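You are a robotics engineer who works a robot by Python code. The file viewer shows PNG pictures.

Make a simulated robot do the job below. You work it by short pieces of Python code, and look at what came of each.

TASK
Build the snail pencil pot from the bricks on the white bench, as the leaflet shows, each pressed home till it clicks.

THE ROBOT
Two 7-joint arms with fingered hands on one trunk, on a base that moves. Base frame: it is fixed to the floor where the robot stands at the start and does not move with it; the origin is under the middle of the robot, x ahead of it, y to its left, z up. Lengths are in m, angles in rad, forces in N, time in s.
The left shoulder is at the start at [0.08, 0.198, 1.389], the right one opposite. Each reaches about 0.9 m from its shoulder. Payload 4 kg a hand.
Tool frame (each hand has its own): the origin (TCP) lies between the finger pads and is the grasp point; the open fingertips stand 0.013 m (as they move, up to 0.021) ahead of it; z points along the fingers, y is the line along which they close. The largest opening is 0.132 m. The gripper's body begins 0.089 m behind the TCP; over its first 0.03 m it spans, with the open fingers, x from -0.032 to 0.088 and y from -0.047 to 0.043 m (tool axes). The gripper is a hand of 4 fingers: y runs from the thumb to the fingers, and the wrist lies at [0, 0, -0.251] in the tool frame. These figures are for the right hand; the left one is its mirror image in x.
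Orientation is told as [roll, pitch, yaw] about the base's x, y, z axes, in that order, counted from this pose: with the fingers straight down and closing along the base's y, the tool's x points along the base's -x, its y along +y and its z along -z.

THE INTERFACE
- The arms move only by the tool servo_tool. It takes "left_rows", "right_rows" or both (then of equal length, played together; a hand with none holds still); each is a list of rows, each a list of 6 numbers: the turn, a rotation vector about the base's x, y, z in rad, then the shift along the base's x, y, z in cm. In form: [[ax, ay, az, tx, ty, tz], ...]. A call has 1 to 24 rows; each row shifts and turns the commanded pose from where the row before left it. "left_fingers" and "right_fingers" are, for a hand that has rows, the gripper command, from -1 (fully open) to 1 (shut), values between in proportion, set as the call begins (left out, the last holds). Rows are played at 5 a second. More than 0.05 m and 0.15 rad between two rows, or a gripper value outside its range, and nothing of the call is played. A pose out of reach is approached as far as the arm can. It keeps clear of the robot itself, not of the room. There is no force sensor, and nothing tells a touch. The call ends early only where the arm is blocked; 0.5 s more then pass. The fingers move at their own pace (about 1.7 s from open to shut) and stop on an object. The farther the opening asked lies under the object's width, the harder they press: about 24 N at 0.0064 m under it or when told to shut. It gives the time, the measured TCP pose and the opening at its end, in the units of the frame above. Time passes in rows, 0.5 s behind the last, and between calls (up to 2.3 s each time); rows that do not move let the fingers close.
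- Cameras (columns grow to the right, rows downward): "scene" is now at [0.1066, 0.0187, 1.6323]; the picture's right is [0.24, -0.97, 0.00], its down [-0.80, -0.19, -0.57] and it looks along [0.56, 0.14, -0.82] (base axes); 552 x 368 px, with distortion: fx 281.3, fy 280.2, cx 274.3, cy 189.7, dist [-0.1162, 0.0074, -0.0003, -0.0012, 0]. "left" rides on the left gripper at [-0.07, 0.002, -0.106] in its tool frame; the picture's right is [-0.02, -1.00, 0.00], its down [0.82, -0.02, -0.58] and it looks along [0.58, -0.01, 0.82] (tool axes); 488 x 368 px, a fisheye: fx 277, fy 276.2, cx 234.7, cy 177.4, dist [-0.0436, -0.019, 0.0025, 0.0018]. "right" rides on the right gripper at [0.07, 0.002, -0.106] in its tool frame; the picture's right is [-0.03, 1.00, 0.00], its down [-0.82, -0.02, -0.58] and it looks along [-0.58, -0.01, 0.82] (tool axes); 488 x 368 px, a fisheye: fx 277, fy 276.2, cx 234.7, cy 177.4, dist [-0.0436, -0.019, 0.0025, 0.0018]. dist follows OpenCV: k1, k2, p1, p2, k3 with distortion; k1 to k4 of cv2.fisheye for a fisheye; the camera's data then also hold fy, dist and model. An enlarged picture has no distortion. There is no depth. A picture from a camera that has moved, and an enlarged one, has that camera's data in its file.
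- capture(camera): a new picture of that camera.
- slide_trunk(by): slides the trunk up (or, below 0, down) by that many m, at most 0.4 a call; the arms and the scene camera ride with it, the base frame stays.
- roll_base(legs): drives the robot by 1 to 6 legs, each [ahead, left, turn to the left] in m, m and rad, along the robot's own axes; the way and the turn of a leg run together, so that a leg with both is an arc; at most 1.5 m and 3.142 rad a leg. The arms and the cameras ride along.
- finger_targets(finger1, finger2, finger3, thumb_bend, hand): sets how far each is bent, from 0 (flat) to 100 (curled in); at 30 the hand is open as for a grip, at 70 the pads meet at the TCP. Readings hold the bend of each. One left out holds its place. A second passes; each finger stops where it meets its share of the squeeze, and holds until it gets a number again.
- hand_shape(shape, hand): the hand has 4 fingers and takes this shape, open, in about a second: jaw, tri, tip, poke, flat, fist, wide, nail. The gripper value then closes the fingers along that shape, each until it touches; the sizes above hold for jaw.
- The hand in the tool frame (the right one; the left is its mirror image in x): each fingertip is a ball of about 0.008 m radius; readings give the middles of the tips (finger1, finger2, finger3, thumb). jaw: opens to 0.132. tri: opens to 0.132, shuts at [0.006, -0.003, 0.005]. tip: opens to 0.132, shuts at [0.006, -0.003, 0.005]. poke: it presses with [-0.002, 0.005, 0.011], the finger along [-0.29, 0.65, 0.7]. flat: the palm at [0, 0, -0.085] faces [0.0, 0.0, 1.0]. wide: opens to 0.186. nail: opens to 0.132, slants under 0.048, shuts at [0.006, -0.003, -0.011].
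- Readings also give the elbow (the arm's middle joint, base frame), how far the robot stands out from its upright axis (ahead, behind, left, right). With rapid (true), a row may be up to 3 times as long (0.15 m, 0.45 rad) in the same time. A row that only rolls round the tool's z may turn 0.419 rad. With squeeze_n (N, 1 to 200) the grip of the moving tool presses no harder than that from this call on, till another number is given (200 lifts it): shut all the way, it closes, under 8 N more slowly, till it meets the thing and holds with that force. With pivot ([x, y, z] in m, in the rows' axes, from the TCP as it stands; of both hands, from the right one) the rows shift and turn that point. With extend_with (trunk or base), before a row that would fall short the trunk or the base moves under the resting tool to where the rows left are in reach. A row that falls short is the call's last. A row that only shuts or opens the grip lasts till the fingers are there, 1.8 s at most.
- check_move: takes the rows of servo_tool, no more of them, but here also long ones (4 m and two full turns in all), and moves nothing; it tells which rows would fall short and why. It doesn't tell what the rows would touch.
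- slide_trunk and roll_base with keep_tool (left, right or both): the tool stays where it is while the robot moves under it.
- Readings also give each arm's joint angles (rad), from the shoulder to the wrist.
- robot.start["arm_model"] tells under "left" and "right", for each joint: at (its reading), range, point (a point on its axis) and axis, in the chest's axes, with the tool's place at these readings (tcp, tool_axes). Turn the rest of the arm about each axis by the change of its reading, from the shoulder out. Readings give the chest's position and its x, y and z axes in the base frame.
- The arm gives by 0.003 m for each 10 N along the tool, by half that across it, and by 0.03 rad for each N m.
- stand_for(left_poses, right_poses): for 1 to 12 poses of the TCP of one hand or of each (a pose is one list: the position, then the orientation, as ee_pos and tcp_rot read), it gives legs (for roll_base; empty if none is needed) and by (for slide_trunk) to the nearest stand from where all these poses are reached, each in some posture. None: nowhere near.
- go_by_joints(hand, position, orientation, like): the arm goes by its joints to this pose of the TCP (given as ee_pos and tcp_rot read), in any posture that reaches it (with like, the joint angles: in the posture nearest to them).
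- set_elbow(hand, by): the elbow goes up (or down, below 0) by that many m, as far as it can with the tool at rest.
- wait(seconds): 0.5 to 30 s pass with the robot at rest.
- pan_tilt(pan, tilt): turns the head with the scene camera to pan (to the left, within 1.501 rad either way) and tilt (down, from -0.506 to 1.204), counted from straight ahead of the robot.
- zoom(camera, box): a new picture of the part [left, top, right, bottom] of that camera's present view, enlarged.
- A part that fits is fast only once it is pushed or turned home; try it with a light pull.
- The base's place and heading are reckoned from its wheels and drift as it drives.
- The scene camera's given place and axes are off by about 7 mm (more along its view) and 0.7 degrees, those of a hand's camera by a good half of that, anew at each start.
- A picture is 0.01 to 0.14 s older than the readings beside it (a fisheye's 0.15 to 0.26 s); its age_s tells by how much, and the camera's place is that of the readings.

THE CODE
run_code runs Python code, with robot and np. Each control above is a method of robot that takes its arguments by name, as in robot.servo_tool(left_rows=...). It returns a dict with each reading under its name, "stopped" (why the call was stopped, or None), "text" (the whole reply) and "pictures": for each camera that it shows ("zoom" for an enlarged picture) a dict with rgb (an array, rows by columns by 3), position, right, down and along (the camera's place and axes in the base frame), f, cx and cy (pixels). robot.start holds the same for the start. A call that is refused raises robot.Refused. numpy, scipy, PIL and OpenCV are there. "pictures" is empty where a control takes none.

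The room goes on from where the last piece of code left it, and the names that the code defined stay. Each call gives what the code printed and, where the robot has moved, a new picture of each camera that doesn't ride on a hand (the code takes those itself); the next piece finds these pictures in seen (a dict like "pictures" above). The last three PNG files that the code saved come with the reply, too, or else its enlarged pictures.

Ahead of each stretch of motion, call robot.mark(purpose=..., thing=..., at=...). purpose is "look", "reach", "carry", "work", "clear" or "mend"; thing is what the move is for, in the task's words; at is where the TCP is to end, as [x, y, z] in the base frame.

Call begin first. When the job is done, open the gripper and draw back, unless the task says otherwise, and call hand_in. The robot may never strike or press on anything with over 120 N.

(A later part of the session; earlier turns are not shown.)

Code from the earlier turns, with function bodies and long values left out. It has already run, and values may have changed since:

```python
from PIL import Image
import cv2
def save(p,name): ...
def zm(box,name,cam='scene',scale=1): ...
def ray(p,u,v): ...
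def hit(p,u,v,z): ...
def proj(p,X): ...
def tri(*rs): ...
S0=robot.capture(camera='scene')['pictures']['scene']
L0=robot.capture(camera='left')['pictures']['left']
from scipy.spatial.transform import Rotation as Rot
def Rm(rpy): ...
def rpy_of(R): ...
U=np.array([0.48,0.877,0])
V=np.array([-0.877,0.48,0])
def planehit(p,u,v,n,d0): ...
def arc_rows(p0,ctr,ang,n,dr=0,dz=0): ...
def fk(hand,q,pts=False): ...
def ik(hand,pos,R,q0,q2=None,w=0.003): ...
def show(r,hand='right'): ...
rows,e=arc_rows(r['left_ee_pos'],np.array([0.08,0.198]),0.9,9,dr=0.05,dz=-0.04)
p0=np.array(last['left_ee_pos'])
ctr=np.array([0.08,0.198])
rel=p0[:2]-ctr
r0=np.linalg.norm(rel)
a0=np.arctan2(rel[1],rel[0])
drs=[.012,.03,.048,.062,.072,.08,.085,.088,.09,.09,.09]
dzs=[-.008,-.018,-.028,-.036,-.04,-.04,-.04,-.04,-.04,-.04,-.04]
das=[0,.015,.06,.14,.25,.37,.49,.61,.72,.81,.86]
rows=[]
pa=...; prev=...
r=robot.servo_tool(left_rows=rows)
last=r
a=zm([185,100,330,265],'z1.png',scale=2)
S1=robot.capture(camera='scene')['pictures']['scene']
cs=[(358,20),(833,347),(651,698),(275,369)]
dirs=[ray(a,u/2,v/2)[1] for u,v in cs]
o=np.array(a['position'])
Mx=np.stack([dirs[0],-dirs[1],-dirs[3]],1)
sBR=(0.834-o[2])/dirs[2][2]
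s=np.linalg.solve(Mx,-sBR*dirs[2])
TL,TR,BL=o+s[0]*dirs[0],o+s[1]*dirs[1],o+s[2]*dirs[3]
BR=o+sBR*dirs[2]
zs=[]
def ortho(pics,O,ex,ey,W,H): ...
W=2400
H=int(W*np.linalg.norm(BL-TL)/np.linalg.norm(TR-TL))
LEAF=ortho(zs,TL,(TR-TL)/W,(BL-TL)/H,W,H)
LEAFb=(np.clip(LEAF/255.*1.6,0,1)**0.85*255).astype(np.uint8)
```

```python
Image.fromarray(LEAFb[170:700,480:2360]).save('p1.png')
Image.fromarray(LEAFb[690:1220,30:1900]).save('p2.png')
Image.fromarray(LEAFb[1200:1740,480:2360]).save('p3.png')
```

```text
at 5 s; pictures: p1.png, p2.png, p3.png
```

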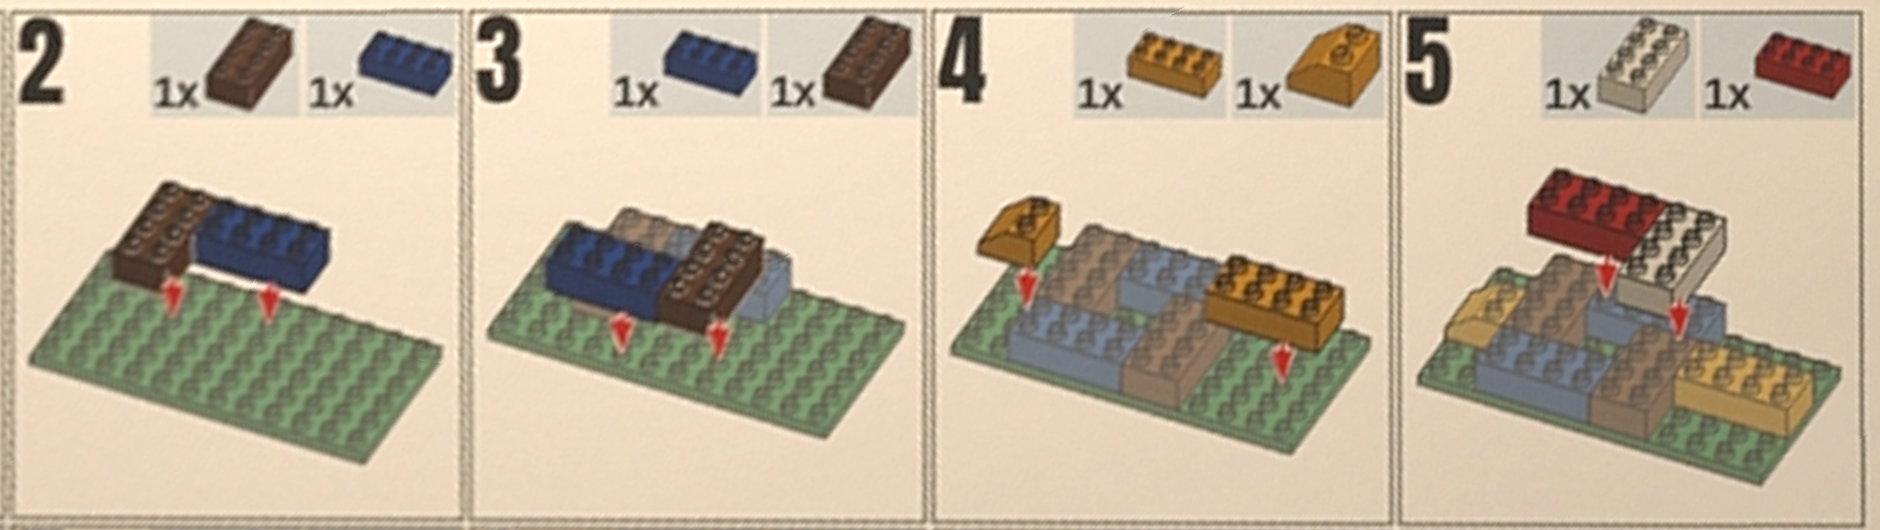

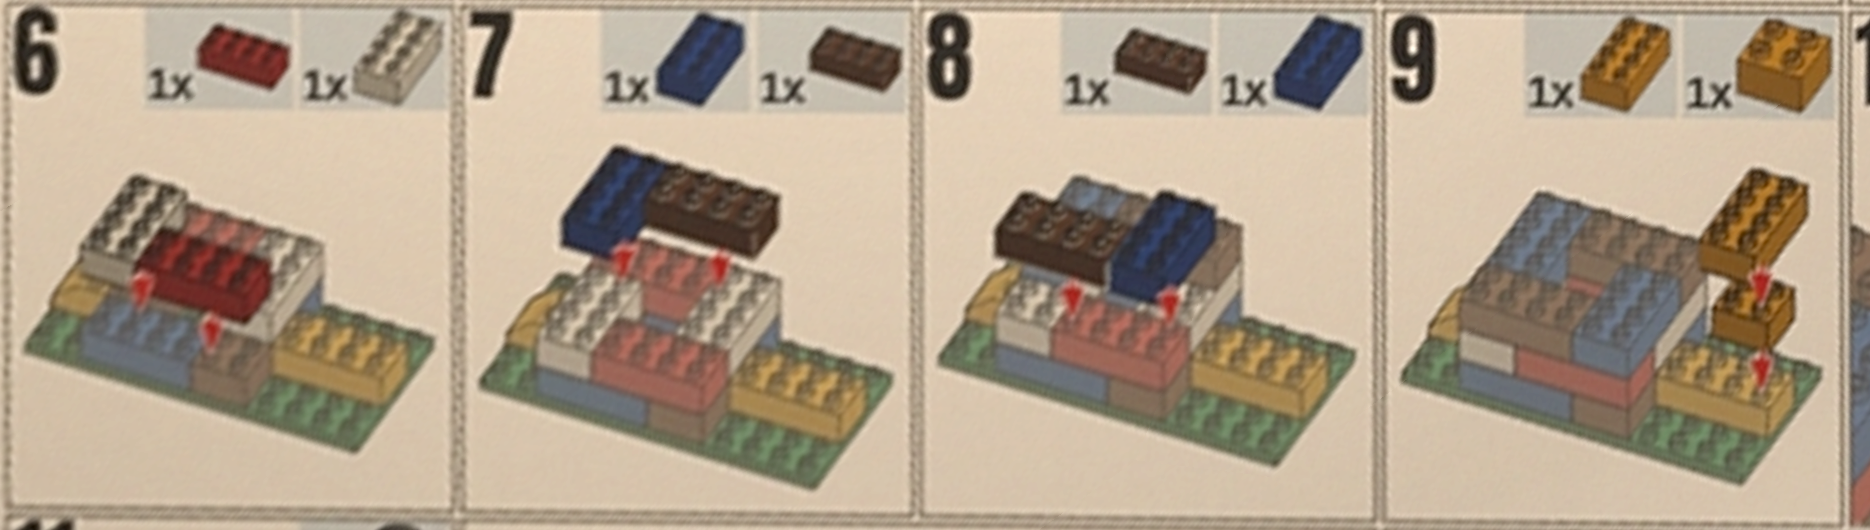

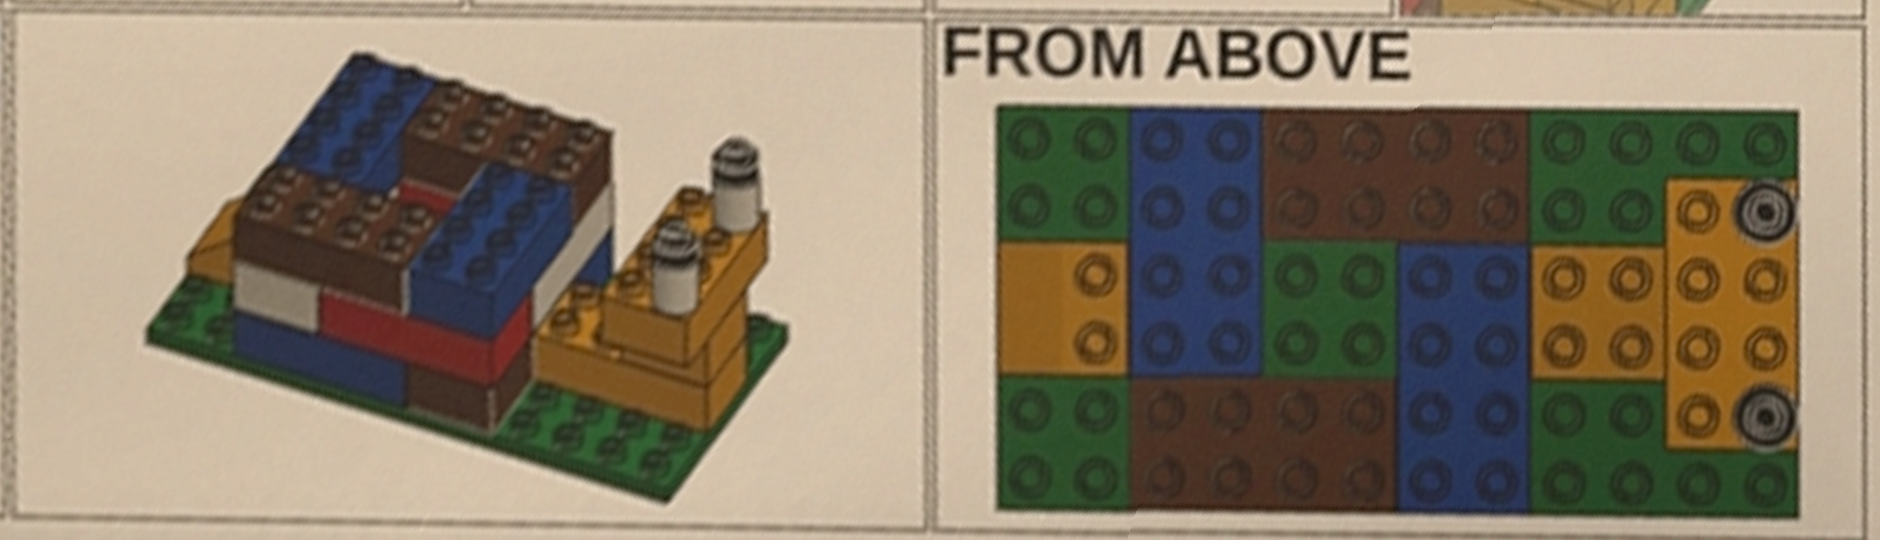

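```python
Z1=[]
for (x0,y0) in [(160,140),(235,100),(270,125),(280,165),(265,215)]:
    Z1.append(robot.zoom(camera='scene',box=[x0,y0,x0+92,y0+61])['pictures']['zoom'])
# top view in bench axes (up = U, right = -V)
def topview(pics,z,u0,u1,v0,v1,res,Uv=U,Vv=V):
    W=int((v0-v1)/res);H=int((u1-u0)/res)
    O=Uv*u1+Vv*v0+np.array([0,0,z])
    return ortho(pics,O,-Vv*res,-Uv*res,W,H)
big=robot.zoom(camera='scene',box=[150,90,370,320])['pictures']['zoom']
bg=topview([big],0.852,0.15,0.85,-0.25,-0.85,0.0006)
fg=topview(Z1,0.852,0.15,0.85,-0.25,-0.85,0.0006)
m=fg.sum(2)>0; bg[m]=fg[m]
def bright(im,g=1.5): return (np.clip(im/255.*g,0,1)**0.85*255).astype(np.uint8)
save(bright(bg),'t.png')
Image.fromarray(bright(Z1[0]['rgb'])).resize((1104,744),Image.LANCZOS).save('z1.png')
for (u,v) in [(160,293),(203,255),(433,330),(480,365),(352,265)]:
    X=hit(S1,u,v,0.0); print((u,v),X,X@U,X@V)
for (u,v) in [(163,318),(573,36)]:
    X=hit(a,u/2,v/2,0.832); print((u,v),X,X@U,X@V)
Image.fromarray(bright(S1['rgb'])).resize((1104,736),Image.LANCZOS).save('s.png')
```

```text
(160, 293) [0.3436 0.7549 0.    ] 0.827000521760871 0.06102031325166923
(203, 255) [0.629  0.5965 0.    ] 0.8251027286936802 -0.26534095533438307
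(433, 330) [ 0.495  -0.7917  0.    ] -0.4567304403433141 -0.8141198013132852
(480, 365) [ 0.3454 -1.0721  0.    ] -0.7743949365956925 -0.8175103734056531
(352, 265) [ 0.781  -0.2987  0.    ] 0.11294644558155456 -0.8283478908739788
(163, 318) [0.6386 0.5433 0.832 ] 0.7830419836167998 -0.2992803489444632
(573, 36) [1.0639 0.3098 0.832 ] 0.7824117323454547 -0.7843153931078959
at 5 s; pictures: t.png, z1.png, s.png
```

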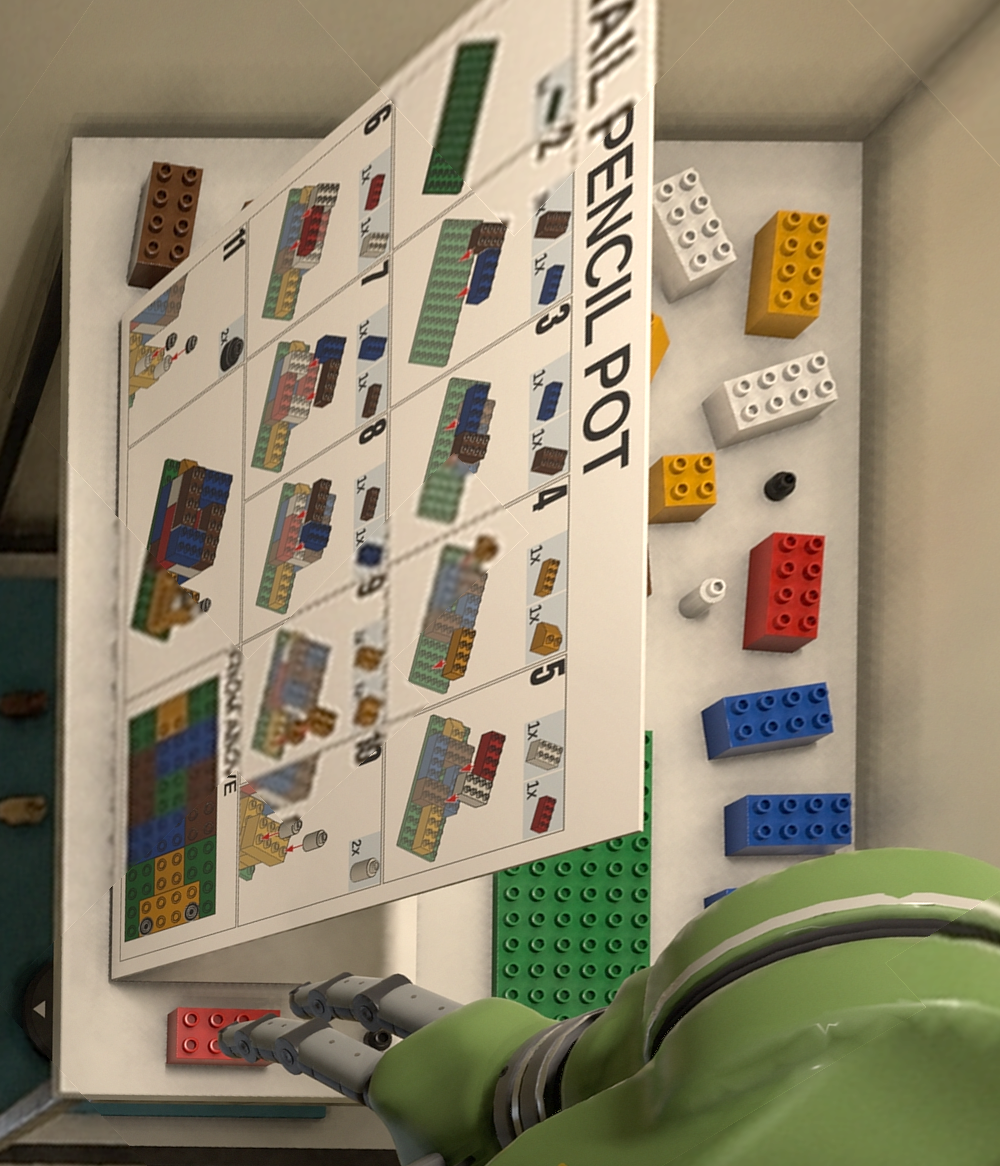

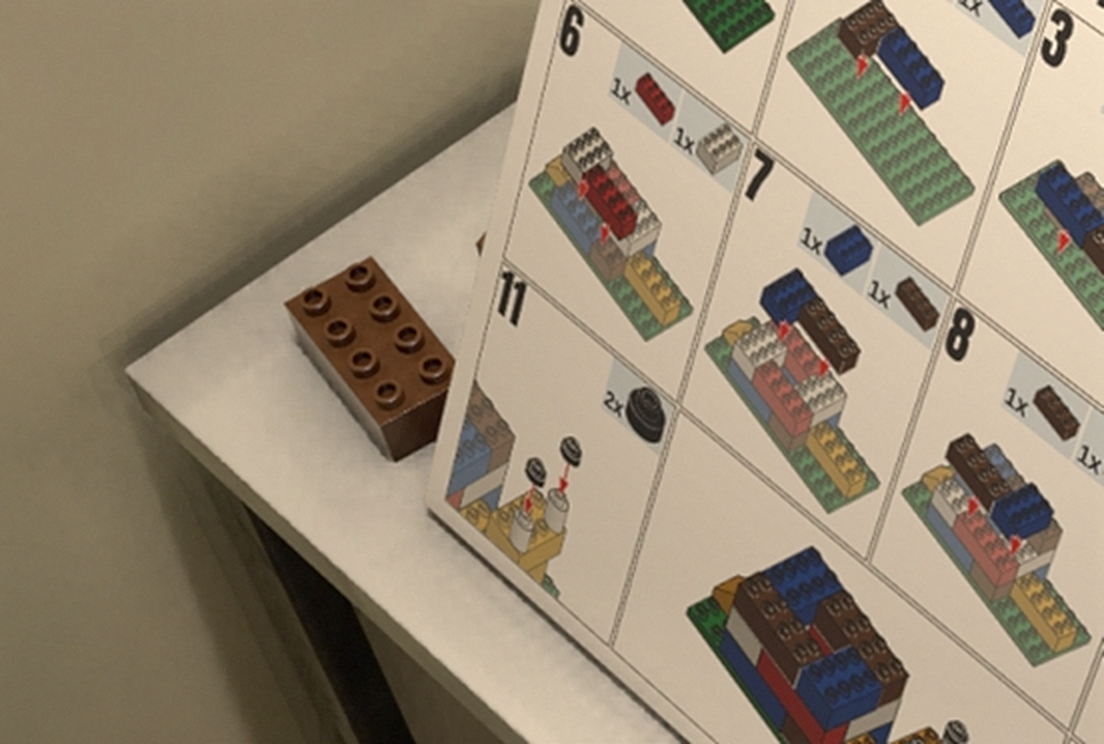

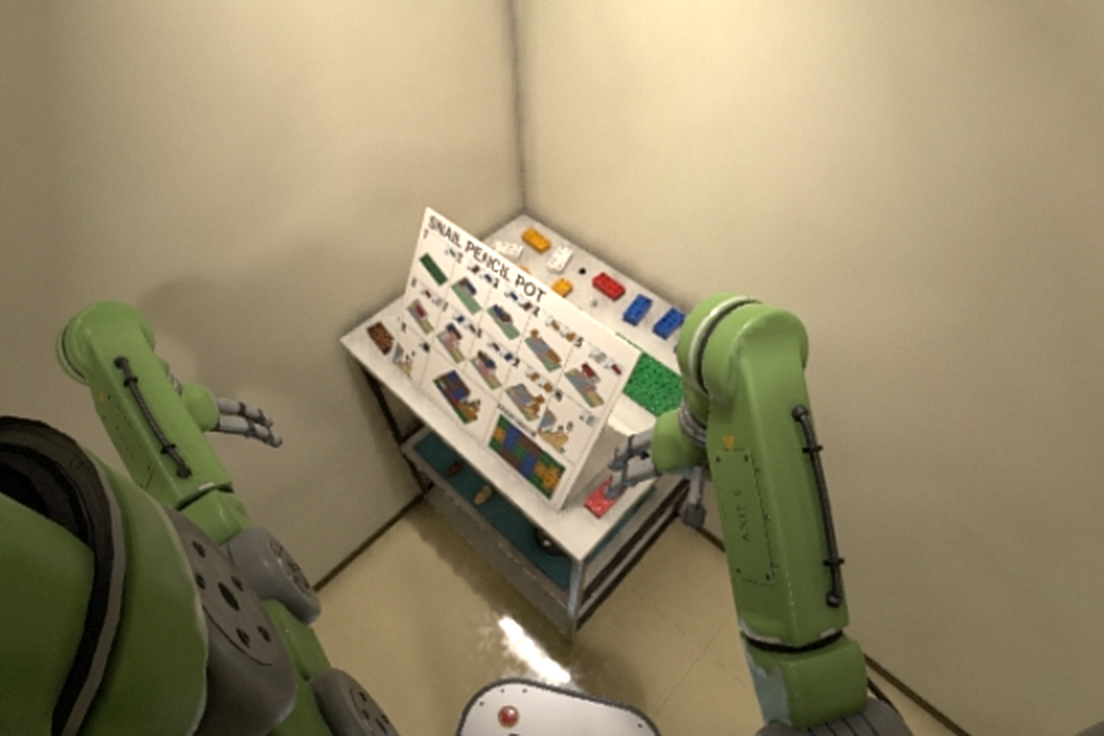

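```python
zb=robot.zoom(camera='scene',box=[215,310,345,368])['pictures']['zoom']
Image.fromarray(bright(zb['rgb'])).resize((1104,744),Image.LANCZOS).save('z1.png')
Image.fromarray(bright(L0['rgb'],2)).resize((1464,1104),Image.LANCZOS).save('l.png')
print(tri(ray(S0,255,358),ray(L0,262,112)))
```

```text
(array([0.1477, 0.1204, 0.2745]), [0.006965413060785085, 0.006965413060785087])
at 5 s; pictures: z1.png, l.png
```

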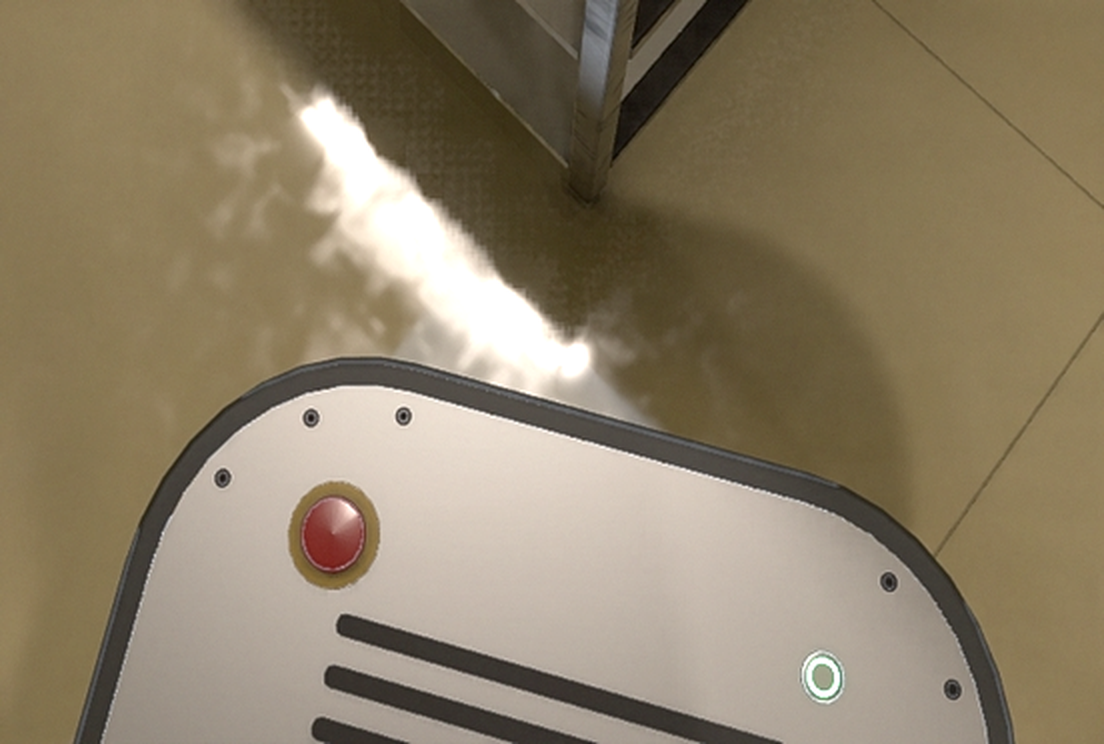

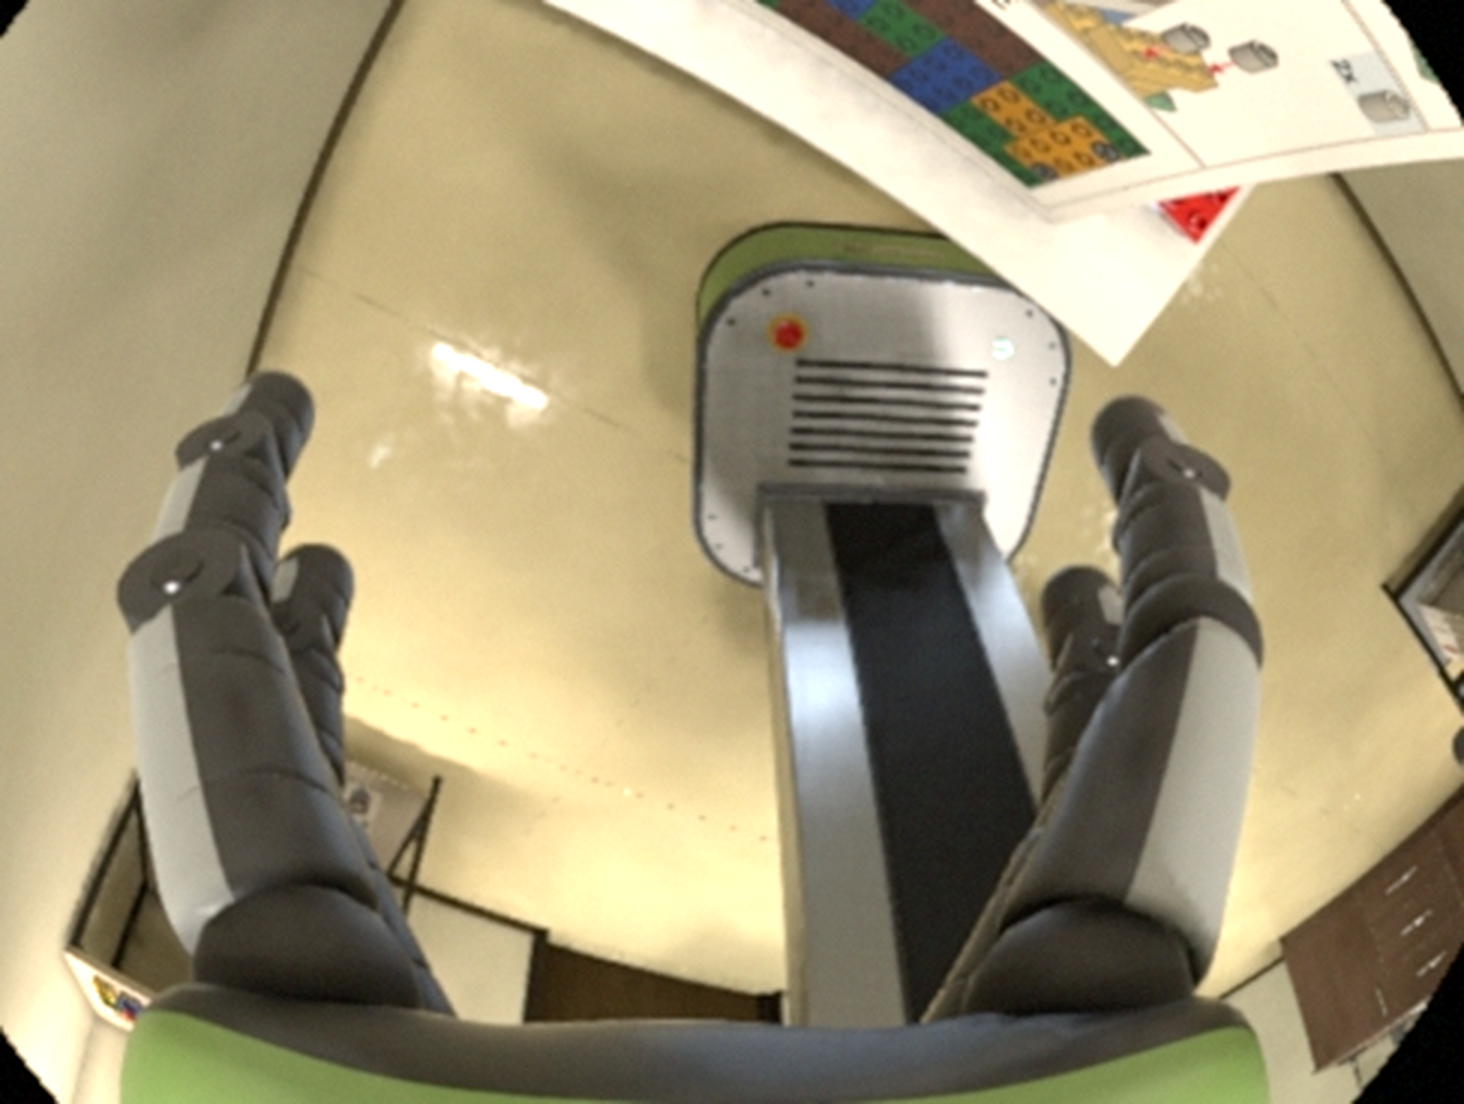

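```python
for uv in [(600,410),(370,357),(835,485),(1012,740),(80,740),(940,560),(230,405)]:
    print(uv,hit(zb,uv[0]/2,uv[1]/2,0.265))
X=hit(zb,587/2,205/2,0); print('leg',X,X@U,X@V)
for uv in [(850,225),(700,290),(697,400),(1070,360)]:
    print(uv,hit(L0,uv[0]/3,uv[1]/3,0.05),hit(L0,uv[0]/3,uv[1]/3,0.265))
print(last['text'])
```

```text
(600, 410) [ 0.2354 -0.0033  0.265 ]
(370, 357) [0.2303 0.1209 0.265 ]
(835, 485) [ 0.2314 -0.1287  0.265 ]
(1012, 740) [ 0.1458 -0.2297  0.265 ]
(80, 740) [0.0371 0.2143 0.265 ]
(940, 560) [ 0.2117 -0.1858  0.265 ]
(230, 405) [0.1913 0.1865 0.265 ]
leg [0.3734 0.0255 0.    ] 0.2016365677357802 -0.3152346824208353
(850, 225) [0.2204 0.0266 0.05  ] [0.2719 0.0667 0.265 ]
(700, 290) [0.1192 0.2193 0.05  ] [0.1913 0.2202 0.265 ]
(697, 400) [-0.0463  0.2197  0.05  ] [0.0595 0.2205 0.265 ]
(1070, 360) [ 0.0507 -0.3288  0.05  ] [ 0.1368 -0.2163  0.265 ]
time: 5.2
left_ee_pos: [0.3209, 0.5353, 0.9612]
left_tcp_rot: [-0.001, -0.002, 0.873]
left_opening: 0.1321
left_shape: jaw
left_bend: [30.0, 30.0, 30.0, 30.0]
left_fingertips: [[-0.0182, 0.0738, 0.005], [0.0173, 0.0751, 0.0046], [0.0181, -0.0734, 0.005], [-0.0177, -0.074, 0.005]]
left_joint angles: [0.953, -0.314, 1.316, 0.857, 0.885, -2.36, 2.372]
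left_elbow: [0.1443, 0.2826, 1.1594]
right_ee_pos: [0.3843, -0.0592, 1.0418]
right_tcp_rot: [-0.002, 0.002, 0.0]
right_opening: 0.1317
right_shape: jaw
right_bend: [30.0, 30.0, 30.0, 30.0]
right_fingertips: [[0.0183, 0.0731, 0.0049], [-0.0181, 0.0741, 0.005], [-0.0185, -0.074, 0.0047], [0.0182, -0.0746, 0.0049]]
right_joint angles: [-0.428, -0.7, 1.627, 1.136, 1.833, 2.876, 0.689]
right_elbow: [0.1228, -0.1756, 1.18]
left joints allow a turn about the tool's z of: [5.76, -0.698]
trunk travel left (down, up): [-0.795, 0.045]
robot x, y, heading: [0.0017, 0.0033, 0.001]
stands out: [0.446, 0.275, 0.615, 0.316]
chest position: [0.0016, 0.0009, 1.3825]
chest axes: [[1.0, 0.0, -0.0011], [0.0, 1.0, -0.0009], [0.0011, 0.0009, 1.0]]
head pan, tilt: [0.241, 0.96]
at 5 s; pictures: none, as the robot has not moved
```

```python
qr=np.array(last['right_joint angles'])
def postures(hand,pos,R,q0,q2s=np.arange(-1.1,1.6,0.1)):
    out=[]
    for q2 in q2s:
        q,e1,e2=ik(hand,pos,R,q0,q2)
        if e1<3e-4 and e2<2e-3 and abs(q[1]-q2)<0.02: out.append(q)
    return np.array(out)
for dz in (-0.58,-0.54,-0.44,-0.36):
  for rad in (0.2,0.25,0.3,0.4,0.5,0.55,0.6,0.63):
    ps=postures('right',np.array([0.078+rad,-0.198,dz]),Rm([0,0,0]),np.array([0,-0.3,1,1.2,1.8,2.5,0.9]))
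    print(dz,rad,(ps[0],ps[-1]) if len(ps) else None)
```

```text
-0.58 0.2 (array([ 0.0006, -1.0923,  1.2018,  1.286 ,  2.6351,  1.6737,  1.064 ]), array([ 0.0007, -0.215 , -0.4292,  2.3033,  2.4575,  2.0409,  0.8863]))
-0.58 0.25 (array([ 0.0005, -0.9874,  1.3774,  0.9841,  2.6469,  1.6457,  1.0759]), array([ 0.0005, -0.1137, -0.3264,  2.1449,  2.4183,  2.1103,  0.8472]))
-0.58 0.3 (array([ 0.0004, -0.7821,  1.3794,  0.789 ,  2.6402,  1.6616,  1.0693]), array([ 0.0004,  0.0853, -0.4263,  2.0571,  2.4082,  2.1276,  0.8372]))
-0.58 0.4 (array([ 0.0003, -0.1944,  0.8292,  0.8881,  2.5574,  1.8457,  0.9866]), array([ 0.0003,  0.3857, -0.4286,  1.7171,  2.4448,  2.0637,  0.8739]))
-0.58 0.5 (array([0.0003, 0.3973, 0.2908, 0.7781, 2.5935, 1.7684, 1.0227]), array([ 0.0003,  0.687 , -0.3463,  1.1733,  2.5632,  1.8336,  0.9924]))
-0.58 0.55 (array([0.0002, 0.8009, 0.026 , 0.4414, 2.7019, 1.5088, 1.1313]), array([ 0.0002,  0.9867, -0.3704,  0.6688,  2.6936,  1.5302,  1.1229]))
-0.58 0.6 None
-0.58 0.63 None
-0.54 0.2 (array([ 0.0006, -1.0945,  1.1469,  1.4849,  2.5478,  1.8658,  0.9767]), array([ 0.0006, -0.2155, -0.4184,  2.4255,  2.3336,  2.2493,  0.7624]))
-0.54 0.25 (array([ 0.0004, -1.0881,  1.4915,  1.0523,  2.5999,  1.7541,  1.029 ]), array([ 0.0005, -0.1139, -0.3054,  2.2573,  2.281 ,  2.329 ,  0.7098]))
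-0.54 0.3 (array([ 0.0004, -0.8824,  1.5276,  0.8135,  2.5981,  1.7581,  1.0272]), array([ 0.0004,  0.0851, -0.4033,  2.1667,  2.2683,  2.3474,  0.6973]))
-0.54 0.4 (array([ 0.0003, -0.2901,  1.0483,  0.8285,  2.5132,  1.9355,  0.9424]), array([ 0.0003,  0.3854, -0.4158,  1.834 ,  2.3208,  2.2692,  0.7499]))
-0.54 0.5 (array([0.0002, 0.3005, 0.4868, 0.7839, 2.5244, 1.9133, 0.9536]), array([ 0.0002,  0.6864, -0.375 ,  1.3424,  2.4618,  2.033 ,  0.891 ]))
-0.54 0.55 (array([0.0002, 0.6102, 0.3265, 0.4838, 2.6208, 1.7069, 1.0501]), array([ 0.0002,  0.887 , -0.3466,  0.9585,  2.573 ,  1.8128,  1.0023]))
-0.54 0.6 None
-0.54 0.63 None
-0.44 0.2 (array([ 0.0005, -1.0971,  1.1583,  1.8004,  2.2517,  2.3712,  0.6807]), array([ 0.0006, -0.7082,  0.6216,  2.1373,  1.8778,  2.8268,  0.3066]))
-0.44 0.25 (array([ 0.0004, -1.0939,  1.4552,  1.4324,  2.3315,  2.2526,  0.7605]), array([ 0.0005, -0.6084,  0.7452,  1.9182,  1.8623,  2.8435,  0.2911]))
-0.44 0.3 (array([ 0.0003, -0.9875,  1.6581,  1.0585,  2.3963,  2.1478,  0.8255]), array([ 0.0004, -0.5056,  0.8551,  1.6814,  1.9409,  2.758 ,  0.3699]))
-0.44 0.4 (array([ 0.0002, -0.3894,  1.3428,  0.8457,  2.3258,  2.2615,  0.7549]), array([ 0.0003, -0.01  ,  0.5194,  1.5371,  1.8925,  2.8111,  0.3215]))
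-0.44 0.5 (array([0.0002, 0.203 , 0.7915, 0.8127, 2.3168, 2.2753, 0.746 ]), array([ 0.0002,  0.6862, -0.2978,  1.5712,  2.1021,  2.5695,  0.5313]))
-0.44 0.55 (array([0.0002, 0.5005, 0.5183, 0.7192, 2.3878, 2.1621, 0.8171]), array([ 0.0002,  0.886 , -0.3621,  1.3086,  2.2876,  2.3192,  0.7168]))
-0.44 0.6 (array([0.0001, 0.896 , 0.1289, 0.5716, 2.506 , 1.9495, 0.9354]), array([ 0.0001,  1.0869, -0.3046,  0.8485,  2.48  ,  1.9992,  0.9093]))
-0.44 0.63 None
-0.36 0.2 None
-0.36 0.25 (array([ 0.0003, -1.0988,  1.5725,  1.5469,  1.9692,  2.7263,  0.3983]), array([ 0.0003, -1.0988,  1.5725,  1.5469,  1.9692,  2.7263,  0.3983]))
-0.36 0.3 (array([ 0.0003, -0.8976,  1.6299,  1.2749,  2.0029,  2.6879,  0.432 ]), array([ 0.0003, -0.8155,  1.5133,  1.3618,  1.8445,  2.8623,  0.2736]))
-0.36 0.4 (array([ 0.0002, -0.392 ,  1.5354,  0.8175,  2.0997,  2.5726,  0.5288]), array([ 0.0002, -0.3046,  1.3275,  1.0234,  1.8931,  2.8103,  0.3222]))
-0.36 0.5 (array([0.0002, 0.2027, 0.9988, 0.7575, 2.1033, 2.568 , 0.5325]), array([0.0002, 0.291 , 0.7461, 1.0031, 1.9128, 2.789 , 0.342 ]))
-0.36 0.55 (array([0.0001, 0.5002, 0.686 , 0.7237, 2.1846, 2.4637, 0.6138]), array([ 0.0002,  0.9861, -0.4175,  1.4696,  1.919 ,  2.7822,  0.3481]))
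-0.36 0.6 (array([0.0001, 0.8107, 0.4635, 0.4819, 2.3703, 2.1909, 0.7996]), array([ 0.0001,  1.1855, -0.4343,  1.1063,  2.2569,  2.3639,  0.6862]))
-0.36 0.63 (array([ 0.0001,  1.1902, -0.0842,  0.5689,  2.4443,  2.0647,  0.8736]), array([ 0.0001,  1.3853, -0.4396,  0.7115,  2.4589,  2.0383,  0.8882]))
at 5 s; pictures: none, as the robot has not moved
```

```python
from scipy.interpolate import PchipInterpolator
from scipy.spatial.transform import Slerp
def pose(hand='right',r=None):
    r=r or last
    return np.array(r[hand+'_ee_pos']),Rm(r[hand+'_tcp_rot'])
def plan(p0,R0,wps,vmax=0.045,wmax=0.135,nmin=2,ease=True):
    """wps: list of (pos,R). smooth rows through them"""
    P=np.array([p0]+[w[0] for w in wps],float); Rs=Rot.from_matrix([R0]+[w[1] for w in wps])
    ang=(Rs[1:]*Rs[:-1].inv()).magnitude()
    seg=np.maximum(np.maximum(np.linalg.norm(np.diff(P,axis=0),axis=1)/vmax,ang/wmax),1e-3)
    T=np.r_[0,np.cumsum(seg)]
    fp=PchipInterpolator(T,P) if len(wps)>1 else (lambda t: P[0]+np.outer(np.atleast_1d(t)/T[-1],P[1]-P[0]))
    fr=Slerp(T,Rs)
    n=max(nmin,int(np.ceil(T[-1])))
    while True:
        w=np.ones(n)
        if ease and n>=3:
            w[0]=0.5; w[-1]=0.4
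            if n>=6: w[1]=0.85; w[-2]=0.75
        t=np.clip(np.r_[0,np.cumsum(w)]/w.sum()*T[-1],0,T[-1])
        Q=fp(t); RR=fr(t); dP=np.diff(Q,axis=0); dR=(RR[1:]*RR[:-1].inv()).as_rotvec()
        if np.linalg.norm(dP,axis=1).max()<=min(0.0495,vmax*1.1) and np.linalg.norm(dR,axis=1).max()<=min(0.149,wmax*1.1): break
        n+=1
    return np.c_[dR,dP*100].round(5).tolist()
LOG=[]
def play(rows,hand='right',fingers=None,quiet=False,**kw):
    global last
    k=0
    while k<len(rows):
        args={hand+'_rows':rows[k:k+24]}
        if fingers is not None and k==0: args[hand+'_fingers']=float(fingers)
        last=robot.servo_tool(**args,**kw); LOG.append((hand,rows[k:k+24],fingers,{x:y for x,y in last.items() if x!='pictures'}))
        k+=24
        if last['stopped']: print('STOPPED',last['stopped']); break
    if not quiet: show(last,hand)
    return last
def move(wps,hand='right',fingers=None,vmax=0.045,wmax=0.135,check=False,nmin=2,**kw):
    p0,R0=pose(hand); rows=plan(p0,R0,wps,vmax,wmax,nmin)
    if check:
        print(len(rows),robot.check_move(**{hand+'_rows':rows[:24]})['text']); return rows
    return play(rows,hand,fingers,**kw)
def mark(purpose,thing,at): robot.mark(purpose=purpose,thing=thing,at=[round(float(x),4) for x in at])
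move([(np.array([0.42,-0.18,0.965]),Rm([0,0,0]))],check=True)
def leg_for(dxy,th):
    if abs(th)<1e-6: return [float(dxy[0]),float(dxy[1]),0.]
    Vm=np.array([[np.sin(th),-(1-np.cos(th))],[1-np.cos(th),np.sin(th)]])/th
    a=np.linalg.solve(Vm,dxy); return [float(a[0]),float(a[1]),float(th)]
tgt=(-0.215*U-0.42*V)[:2]; leg=leg_for(tgt-np.array([0.0017,0.0033]),np.arctan2(U[1],U[0])-0.001); print(tgt,leg)
```

```text
5 every row is in reach
right fingertips at the last pose, as now bent (base frame): [[0.401, -0.106, 0.96], [0.437, -0.106, 0.96], [0.437, -0.254, 0.96], [0.401, -0.254, 0.96]]
[ 0.2651 -0.3902] [0.027556570311520465, -0.4960620567757436, 1.069012709799688]
at 5 s; pictures: scene
```

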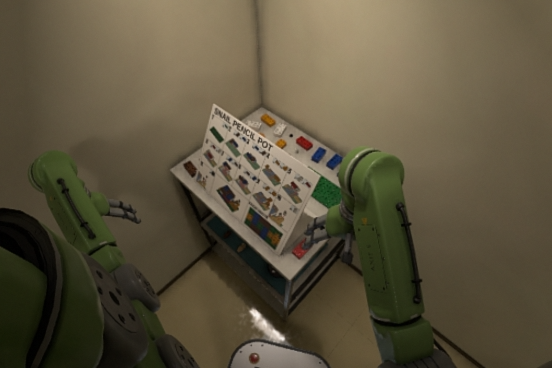

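```python
mark('reach','bricks',[0.42,-0.18,0.965])
move([(np.array([0.42,-0.18,0.965]),Rm([0,0,0]))])
if not last['stopped']:
    mark('reach','bricks',0.205*U-0.60*V+[0,0,0.965])
    last=robot.roll_base(legs=[leg]); print(last['text'])
    last=robot.pan_tilt(pan=-0.2,tilt=1.0)
```

```text
t 7.3 pos [0.4205, -0.1793, 0.9648] rot [-0.002, 0.002, 0.0] open 0.1317 q [-0.051, -0.621, 1.347, 1.192, 2.176, 2.475, 0.656] elbow [0.1197, -0.1939, 1.1474] chest [0.0015, 0.0019, 1.3856] stopped None
time: 11.0
left_ee_pos: [-0.0686, 0.1353, 0.9633]
left_tcp_rot: [-0.002, -0.001, 1.973]
left_opening: 0.1321
left_shape: jaw
left_bend: [30.0, 30.0, 30.0, 30.0]
left_fingertips: [[-0.0182, 0.0738, 0.005], [0.0173, 0.0751, 0.0046], [0.0181, -0.0734, 0.005], [-0.0177, -0.074, 0.005]]
left_joint angles: [0.953, -0.312, 1.304, 0.86, 0.876, -2.347, 2.363]
left_elbow: [0.0726, -0.1357, 1.1637]
right_ee_pos: [0.6126, -0.098, 0.9638]
right_tcp_rot: [0.0, 0.003, 1.099]
right_opening: 0.1317
right_shape: jaw
right_bend: [30.0, 30.0, 30.0, 30.0]
right_fingertips: [[0.0183, 0.0731, 0.0049], [-0.0181, 0.0741, 0.005], [-0.0185, -0.074, 0.0047], [0.0182, -0.0746, 0.0049]]
right_joint angles: [-0.051, -0.621, 1.347, 1.192, 2.176, 2.475, 0.656]
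right_elbow: [0.4918, -0.372, 1.1481]
trunk travel left (down, up): [-0.795, 0.045]
robot x, y, heading: [0.2584, -0.3935, 1.096]
stands out: [0.482, 0.275, 0.614, 0.275]
chest position: [0.2628, -0.3896, 1.3851]
chest axes: [[0.4535, 0.8913, -0.0013], [-0.8913, 0.4535, 0.0], [0.0006, 0.0012, 1.0]]
head pan, tilt: [0.241, 0.96]
cut short: leg 1
at 12 s; pictures: scene
```

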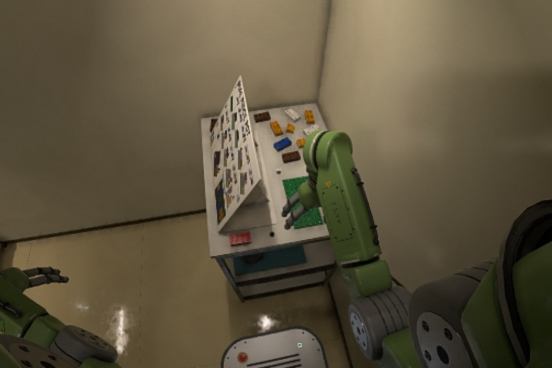

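```python
S2=robot.capture(camera='scene')['pictures']['scene']
def zs(box,cam='scene'): return robot.zoom(camera=cam,box=box)['pictures']['zoom']
def sv(p,name,s=2,g=1.5):
    im=Image.fromarray(bright(p['rgb'] if isinstance(p,dict) else p,g)); im.resize((int(im.width*s),int(im.height*s)),Image.LANCZOS).save(name)
Z2=[zs([240,100,332,161]),zs([240,145,332,206]),zs([205,195,297,256]),zs([260,190,352,251]),zs([195,100,287,161])]
sv(Z2[0],'z1.png'); big2=zs([190,70,345,270]); sv(big2,'z2.png')
R2=robot.capture(camera='right')['pictures']['right']; sv(R2,'r.png',2.5,1.8)
```

```text
at 12 s; pictures: z1.png, z2.png, r.png
```

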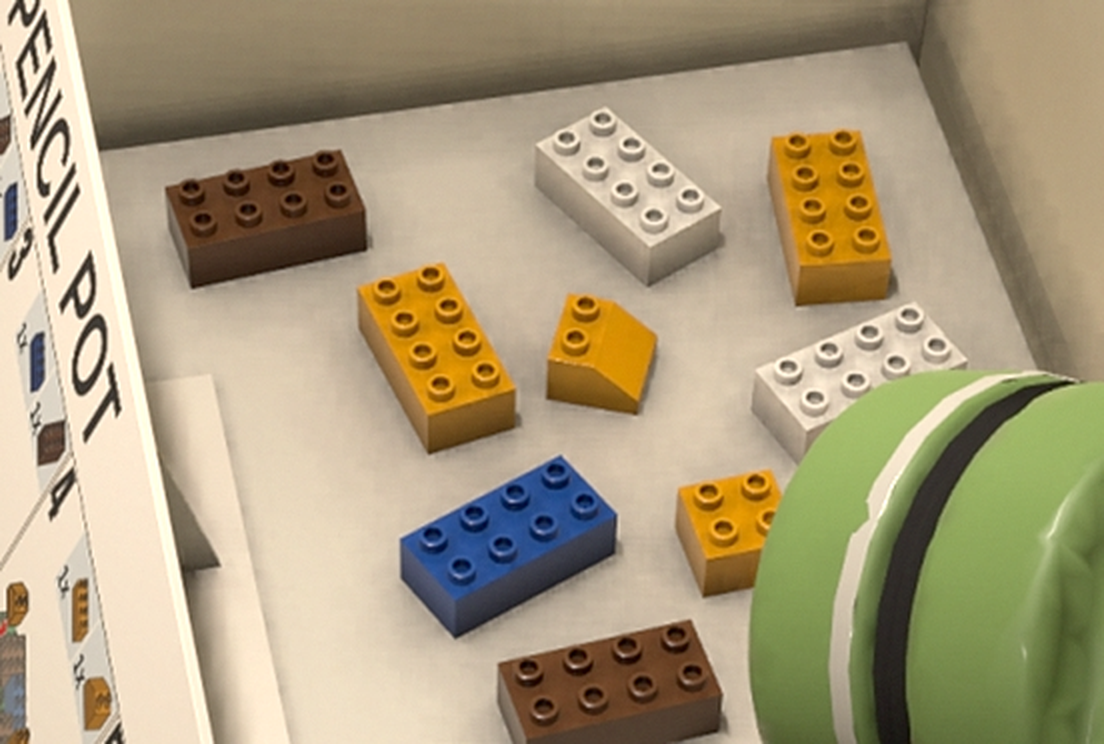

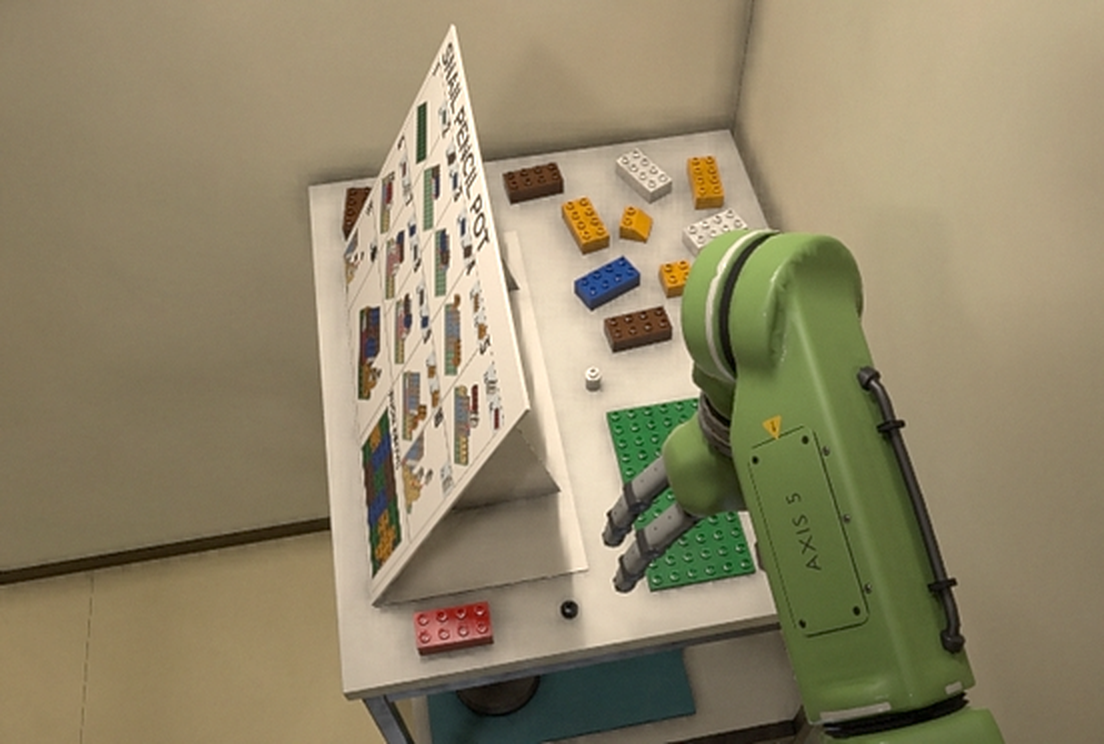

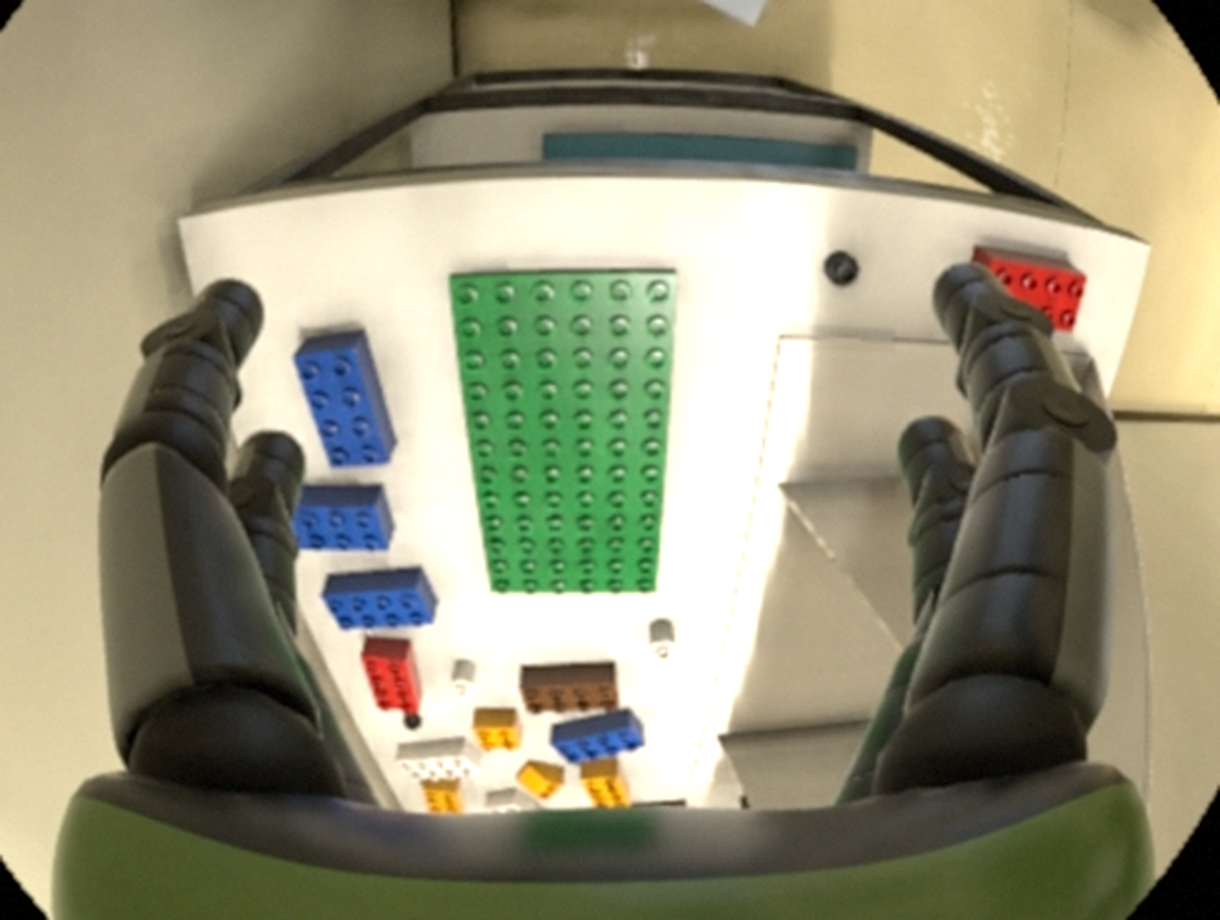

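```python
print('black',tri(ray(big2,569/2,608/2),ray(R2,842/2.5,266/2.5)))
print('plate near-left',tri(ray(big2,652/2,588/2),ray(R2,676/2.5,270/2.5)))
print('plate near-right',tri(ray(big2,755/2,572/2),ray(R2,451/2.5,274/2.5)))
print('plate far-left',tri(ray(big2,607/2,412/2),ray(R2,656/2.5,591/2.5)))
print('corner A',tri(ray(big2,344/2,694/2),ray(R2,1149/2.5,245/2.5)))
print('stand corner',tri(ray(big2,587/2,569/2),ray(R2,780/2.5,337/2.5)))
for n,(u,v) in dict(A=(344,694),B=(309,186),C=(728,130),AD=(775,620)).items():
    X=hit(big2,u/2,v/2,0.832); print(n,X,X@U,X@V)
X=hit(R2,179/2.5,219/2.5,0.832); print('D',X,X@U,X@V)
bg=topview([big2],0.852,0.15,0.85,-0.25,-0.85,0.0006)
fg=topview(Z2,0.852,0.15,0.85,-0.25,-0.85,0.0006)
m=fg.sum(2)>0; bg[m]=fg[m]; sv(bg,'t.png',1)
```

```text
black (array([ 0.5336, -0.0309,  0.8259]), [0.00463970026841958, 0.004639700268419487])
plate near-left (array([ 0.5937, -0.0671,  0.8475]), [0.00424324433895577, 0.004243244338955684])
plate near-right (array([ 0.613 , -0.1394,  0.9805]), [0.0004069373818652865, 0.00040693738186530816])
plate far-left (array([0.6904, 0.1176, 0.806 ]), [0.007633216970015703, 0.007633216970015847])
corner A (array([0.346 , 0.0329, 0.8086]), [0.0024131177715498195, 0.0024131177715496954])
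stand corner (array([ 0.5693, -0.0098,  0.8208]), [0.004676195269965462, 0.004676195269965434])
A [0.346  0.0257 0.832 ] 0.18862612782548283 -0.29113173945126536
B [0.6214 0.5496 0.832 ] 0.7802499164896357 -0.2811377695423126
C [1.0503 0.3272 0.832 ] 0.7911227216017789 -0.7640617255542409
AD [ 0.6623 -0.1445  0.832 ] 0.19121832943526765 -0.6502227847369424
D [ 0.752  -0.1884  0.832 ] 0.19573821801947003 -0.7499100070265242
at 12 s; pictures: t.png
```

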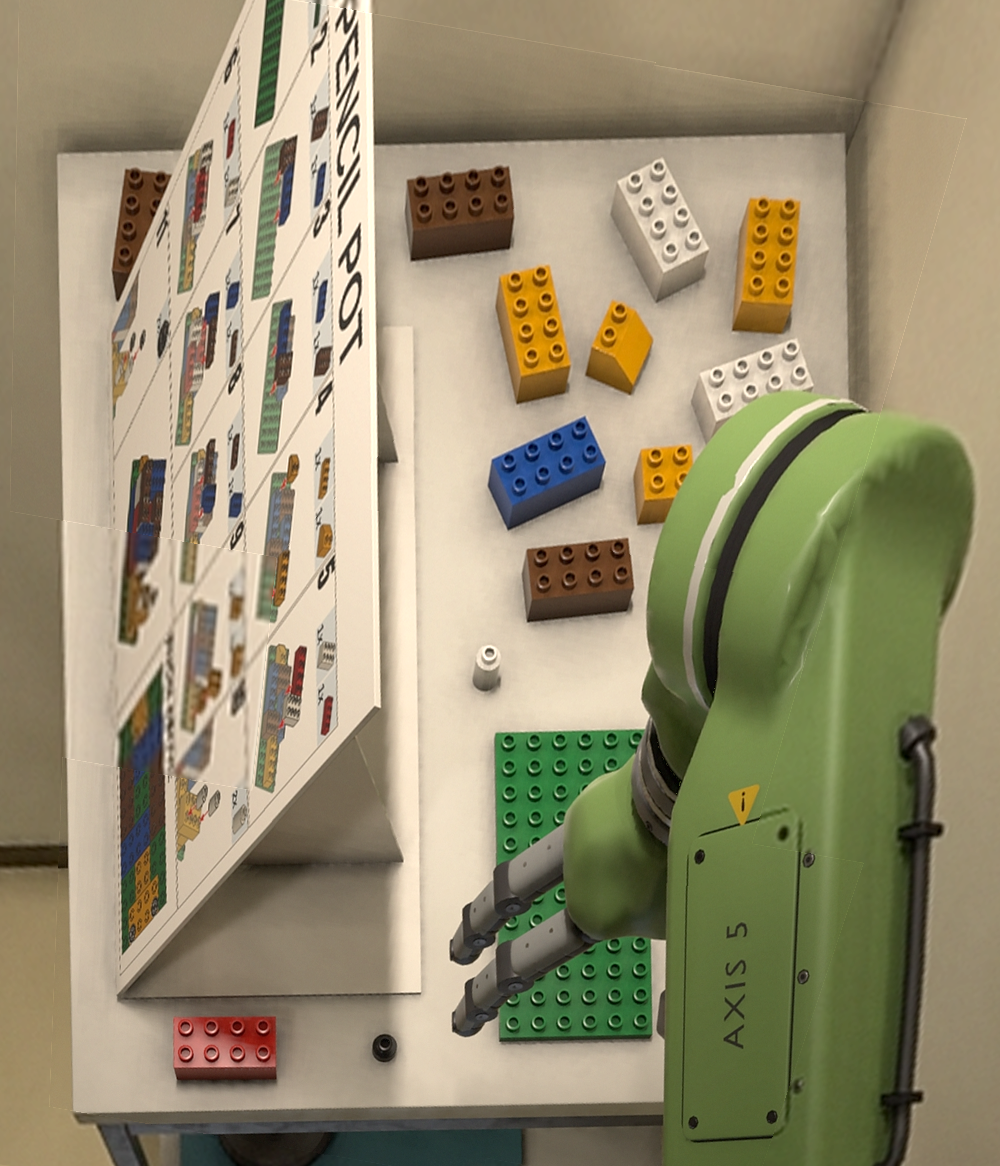

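```python
RZ2=[zs([170,95,290,185],'right'),zs([170,160,290,250],'right'),zs([100,120,220,210],'right')]
for i,p in enumerate(RZ2): print({k:(v if k!='rgb' else v.shape) for k,v in p.items()}); sv(p,f'z{i+1}.png',2,1.3)
```

```text
{'position': array([ 0.5796, -0.1604,  1.0714]), 'right': array([-0.8803,  0.4744,  0.0001]), 'down': array([0.3879, 0.7197, 0.5759]), 'along': array([ 0.2731,  0.507 , -0.8175]), 'f': 1066.8, 'cx': 263.7, 'cy': 397.3, 'age_s': 0.181, 'rgb': (488, 488, 3)}
{'position': array([ 0.5796, -0.1604,  1.0714]), 'right': array([-0.8803,  0.4744,  0.0001]), 'down': array([0.3879, 0.7197, 0.5759]), 'along': array([ 0.2731,  0.507 , -0.8175]), 'f': 1074.9, 'cx': 263.6, 'cy': 130.1, 'age_s': 0.181, 'rgb': (488, 488, 3)}
{'position': array([ 0.5796, -0.1604,  1.0714]), 'right': array([-0.8803,  0.4744,  0.0001]), 'down': array([0.3879, 0.7197, 0.5759]), 'along': array([ 0.2731,  0.507 , -0.8175]), 'f': 989.2, 'cx': 540.3, 'cy': 294.7, 'age_s': 0.181, 'rgb': (488, 488, 3)}
at 12 s; pictures: z1.png, z2.png, z3.png
```

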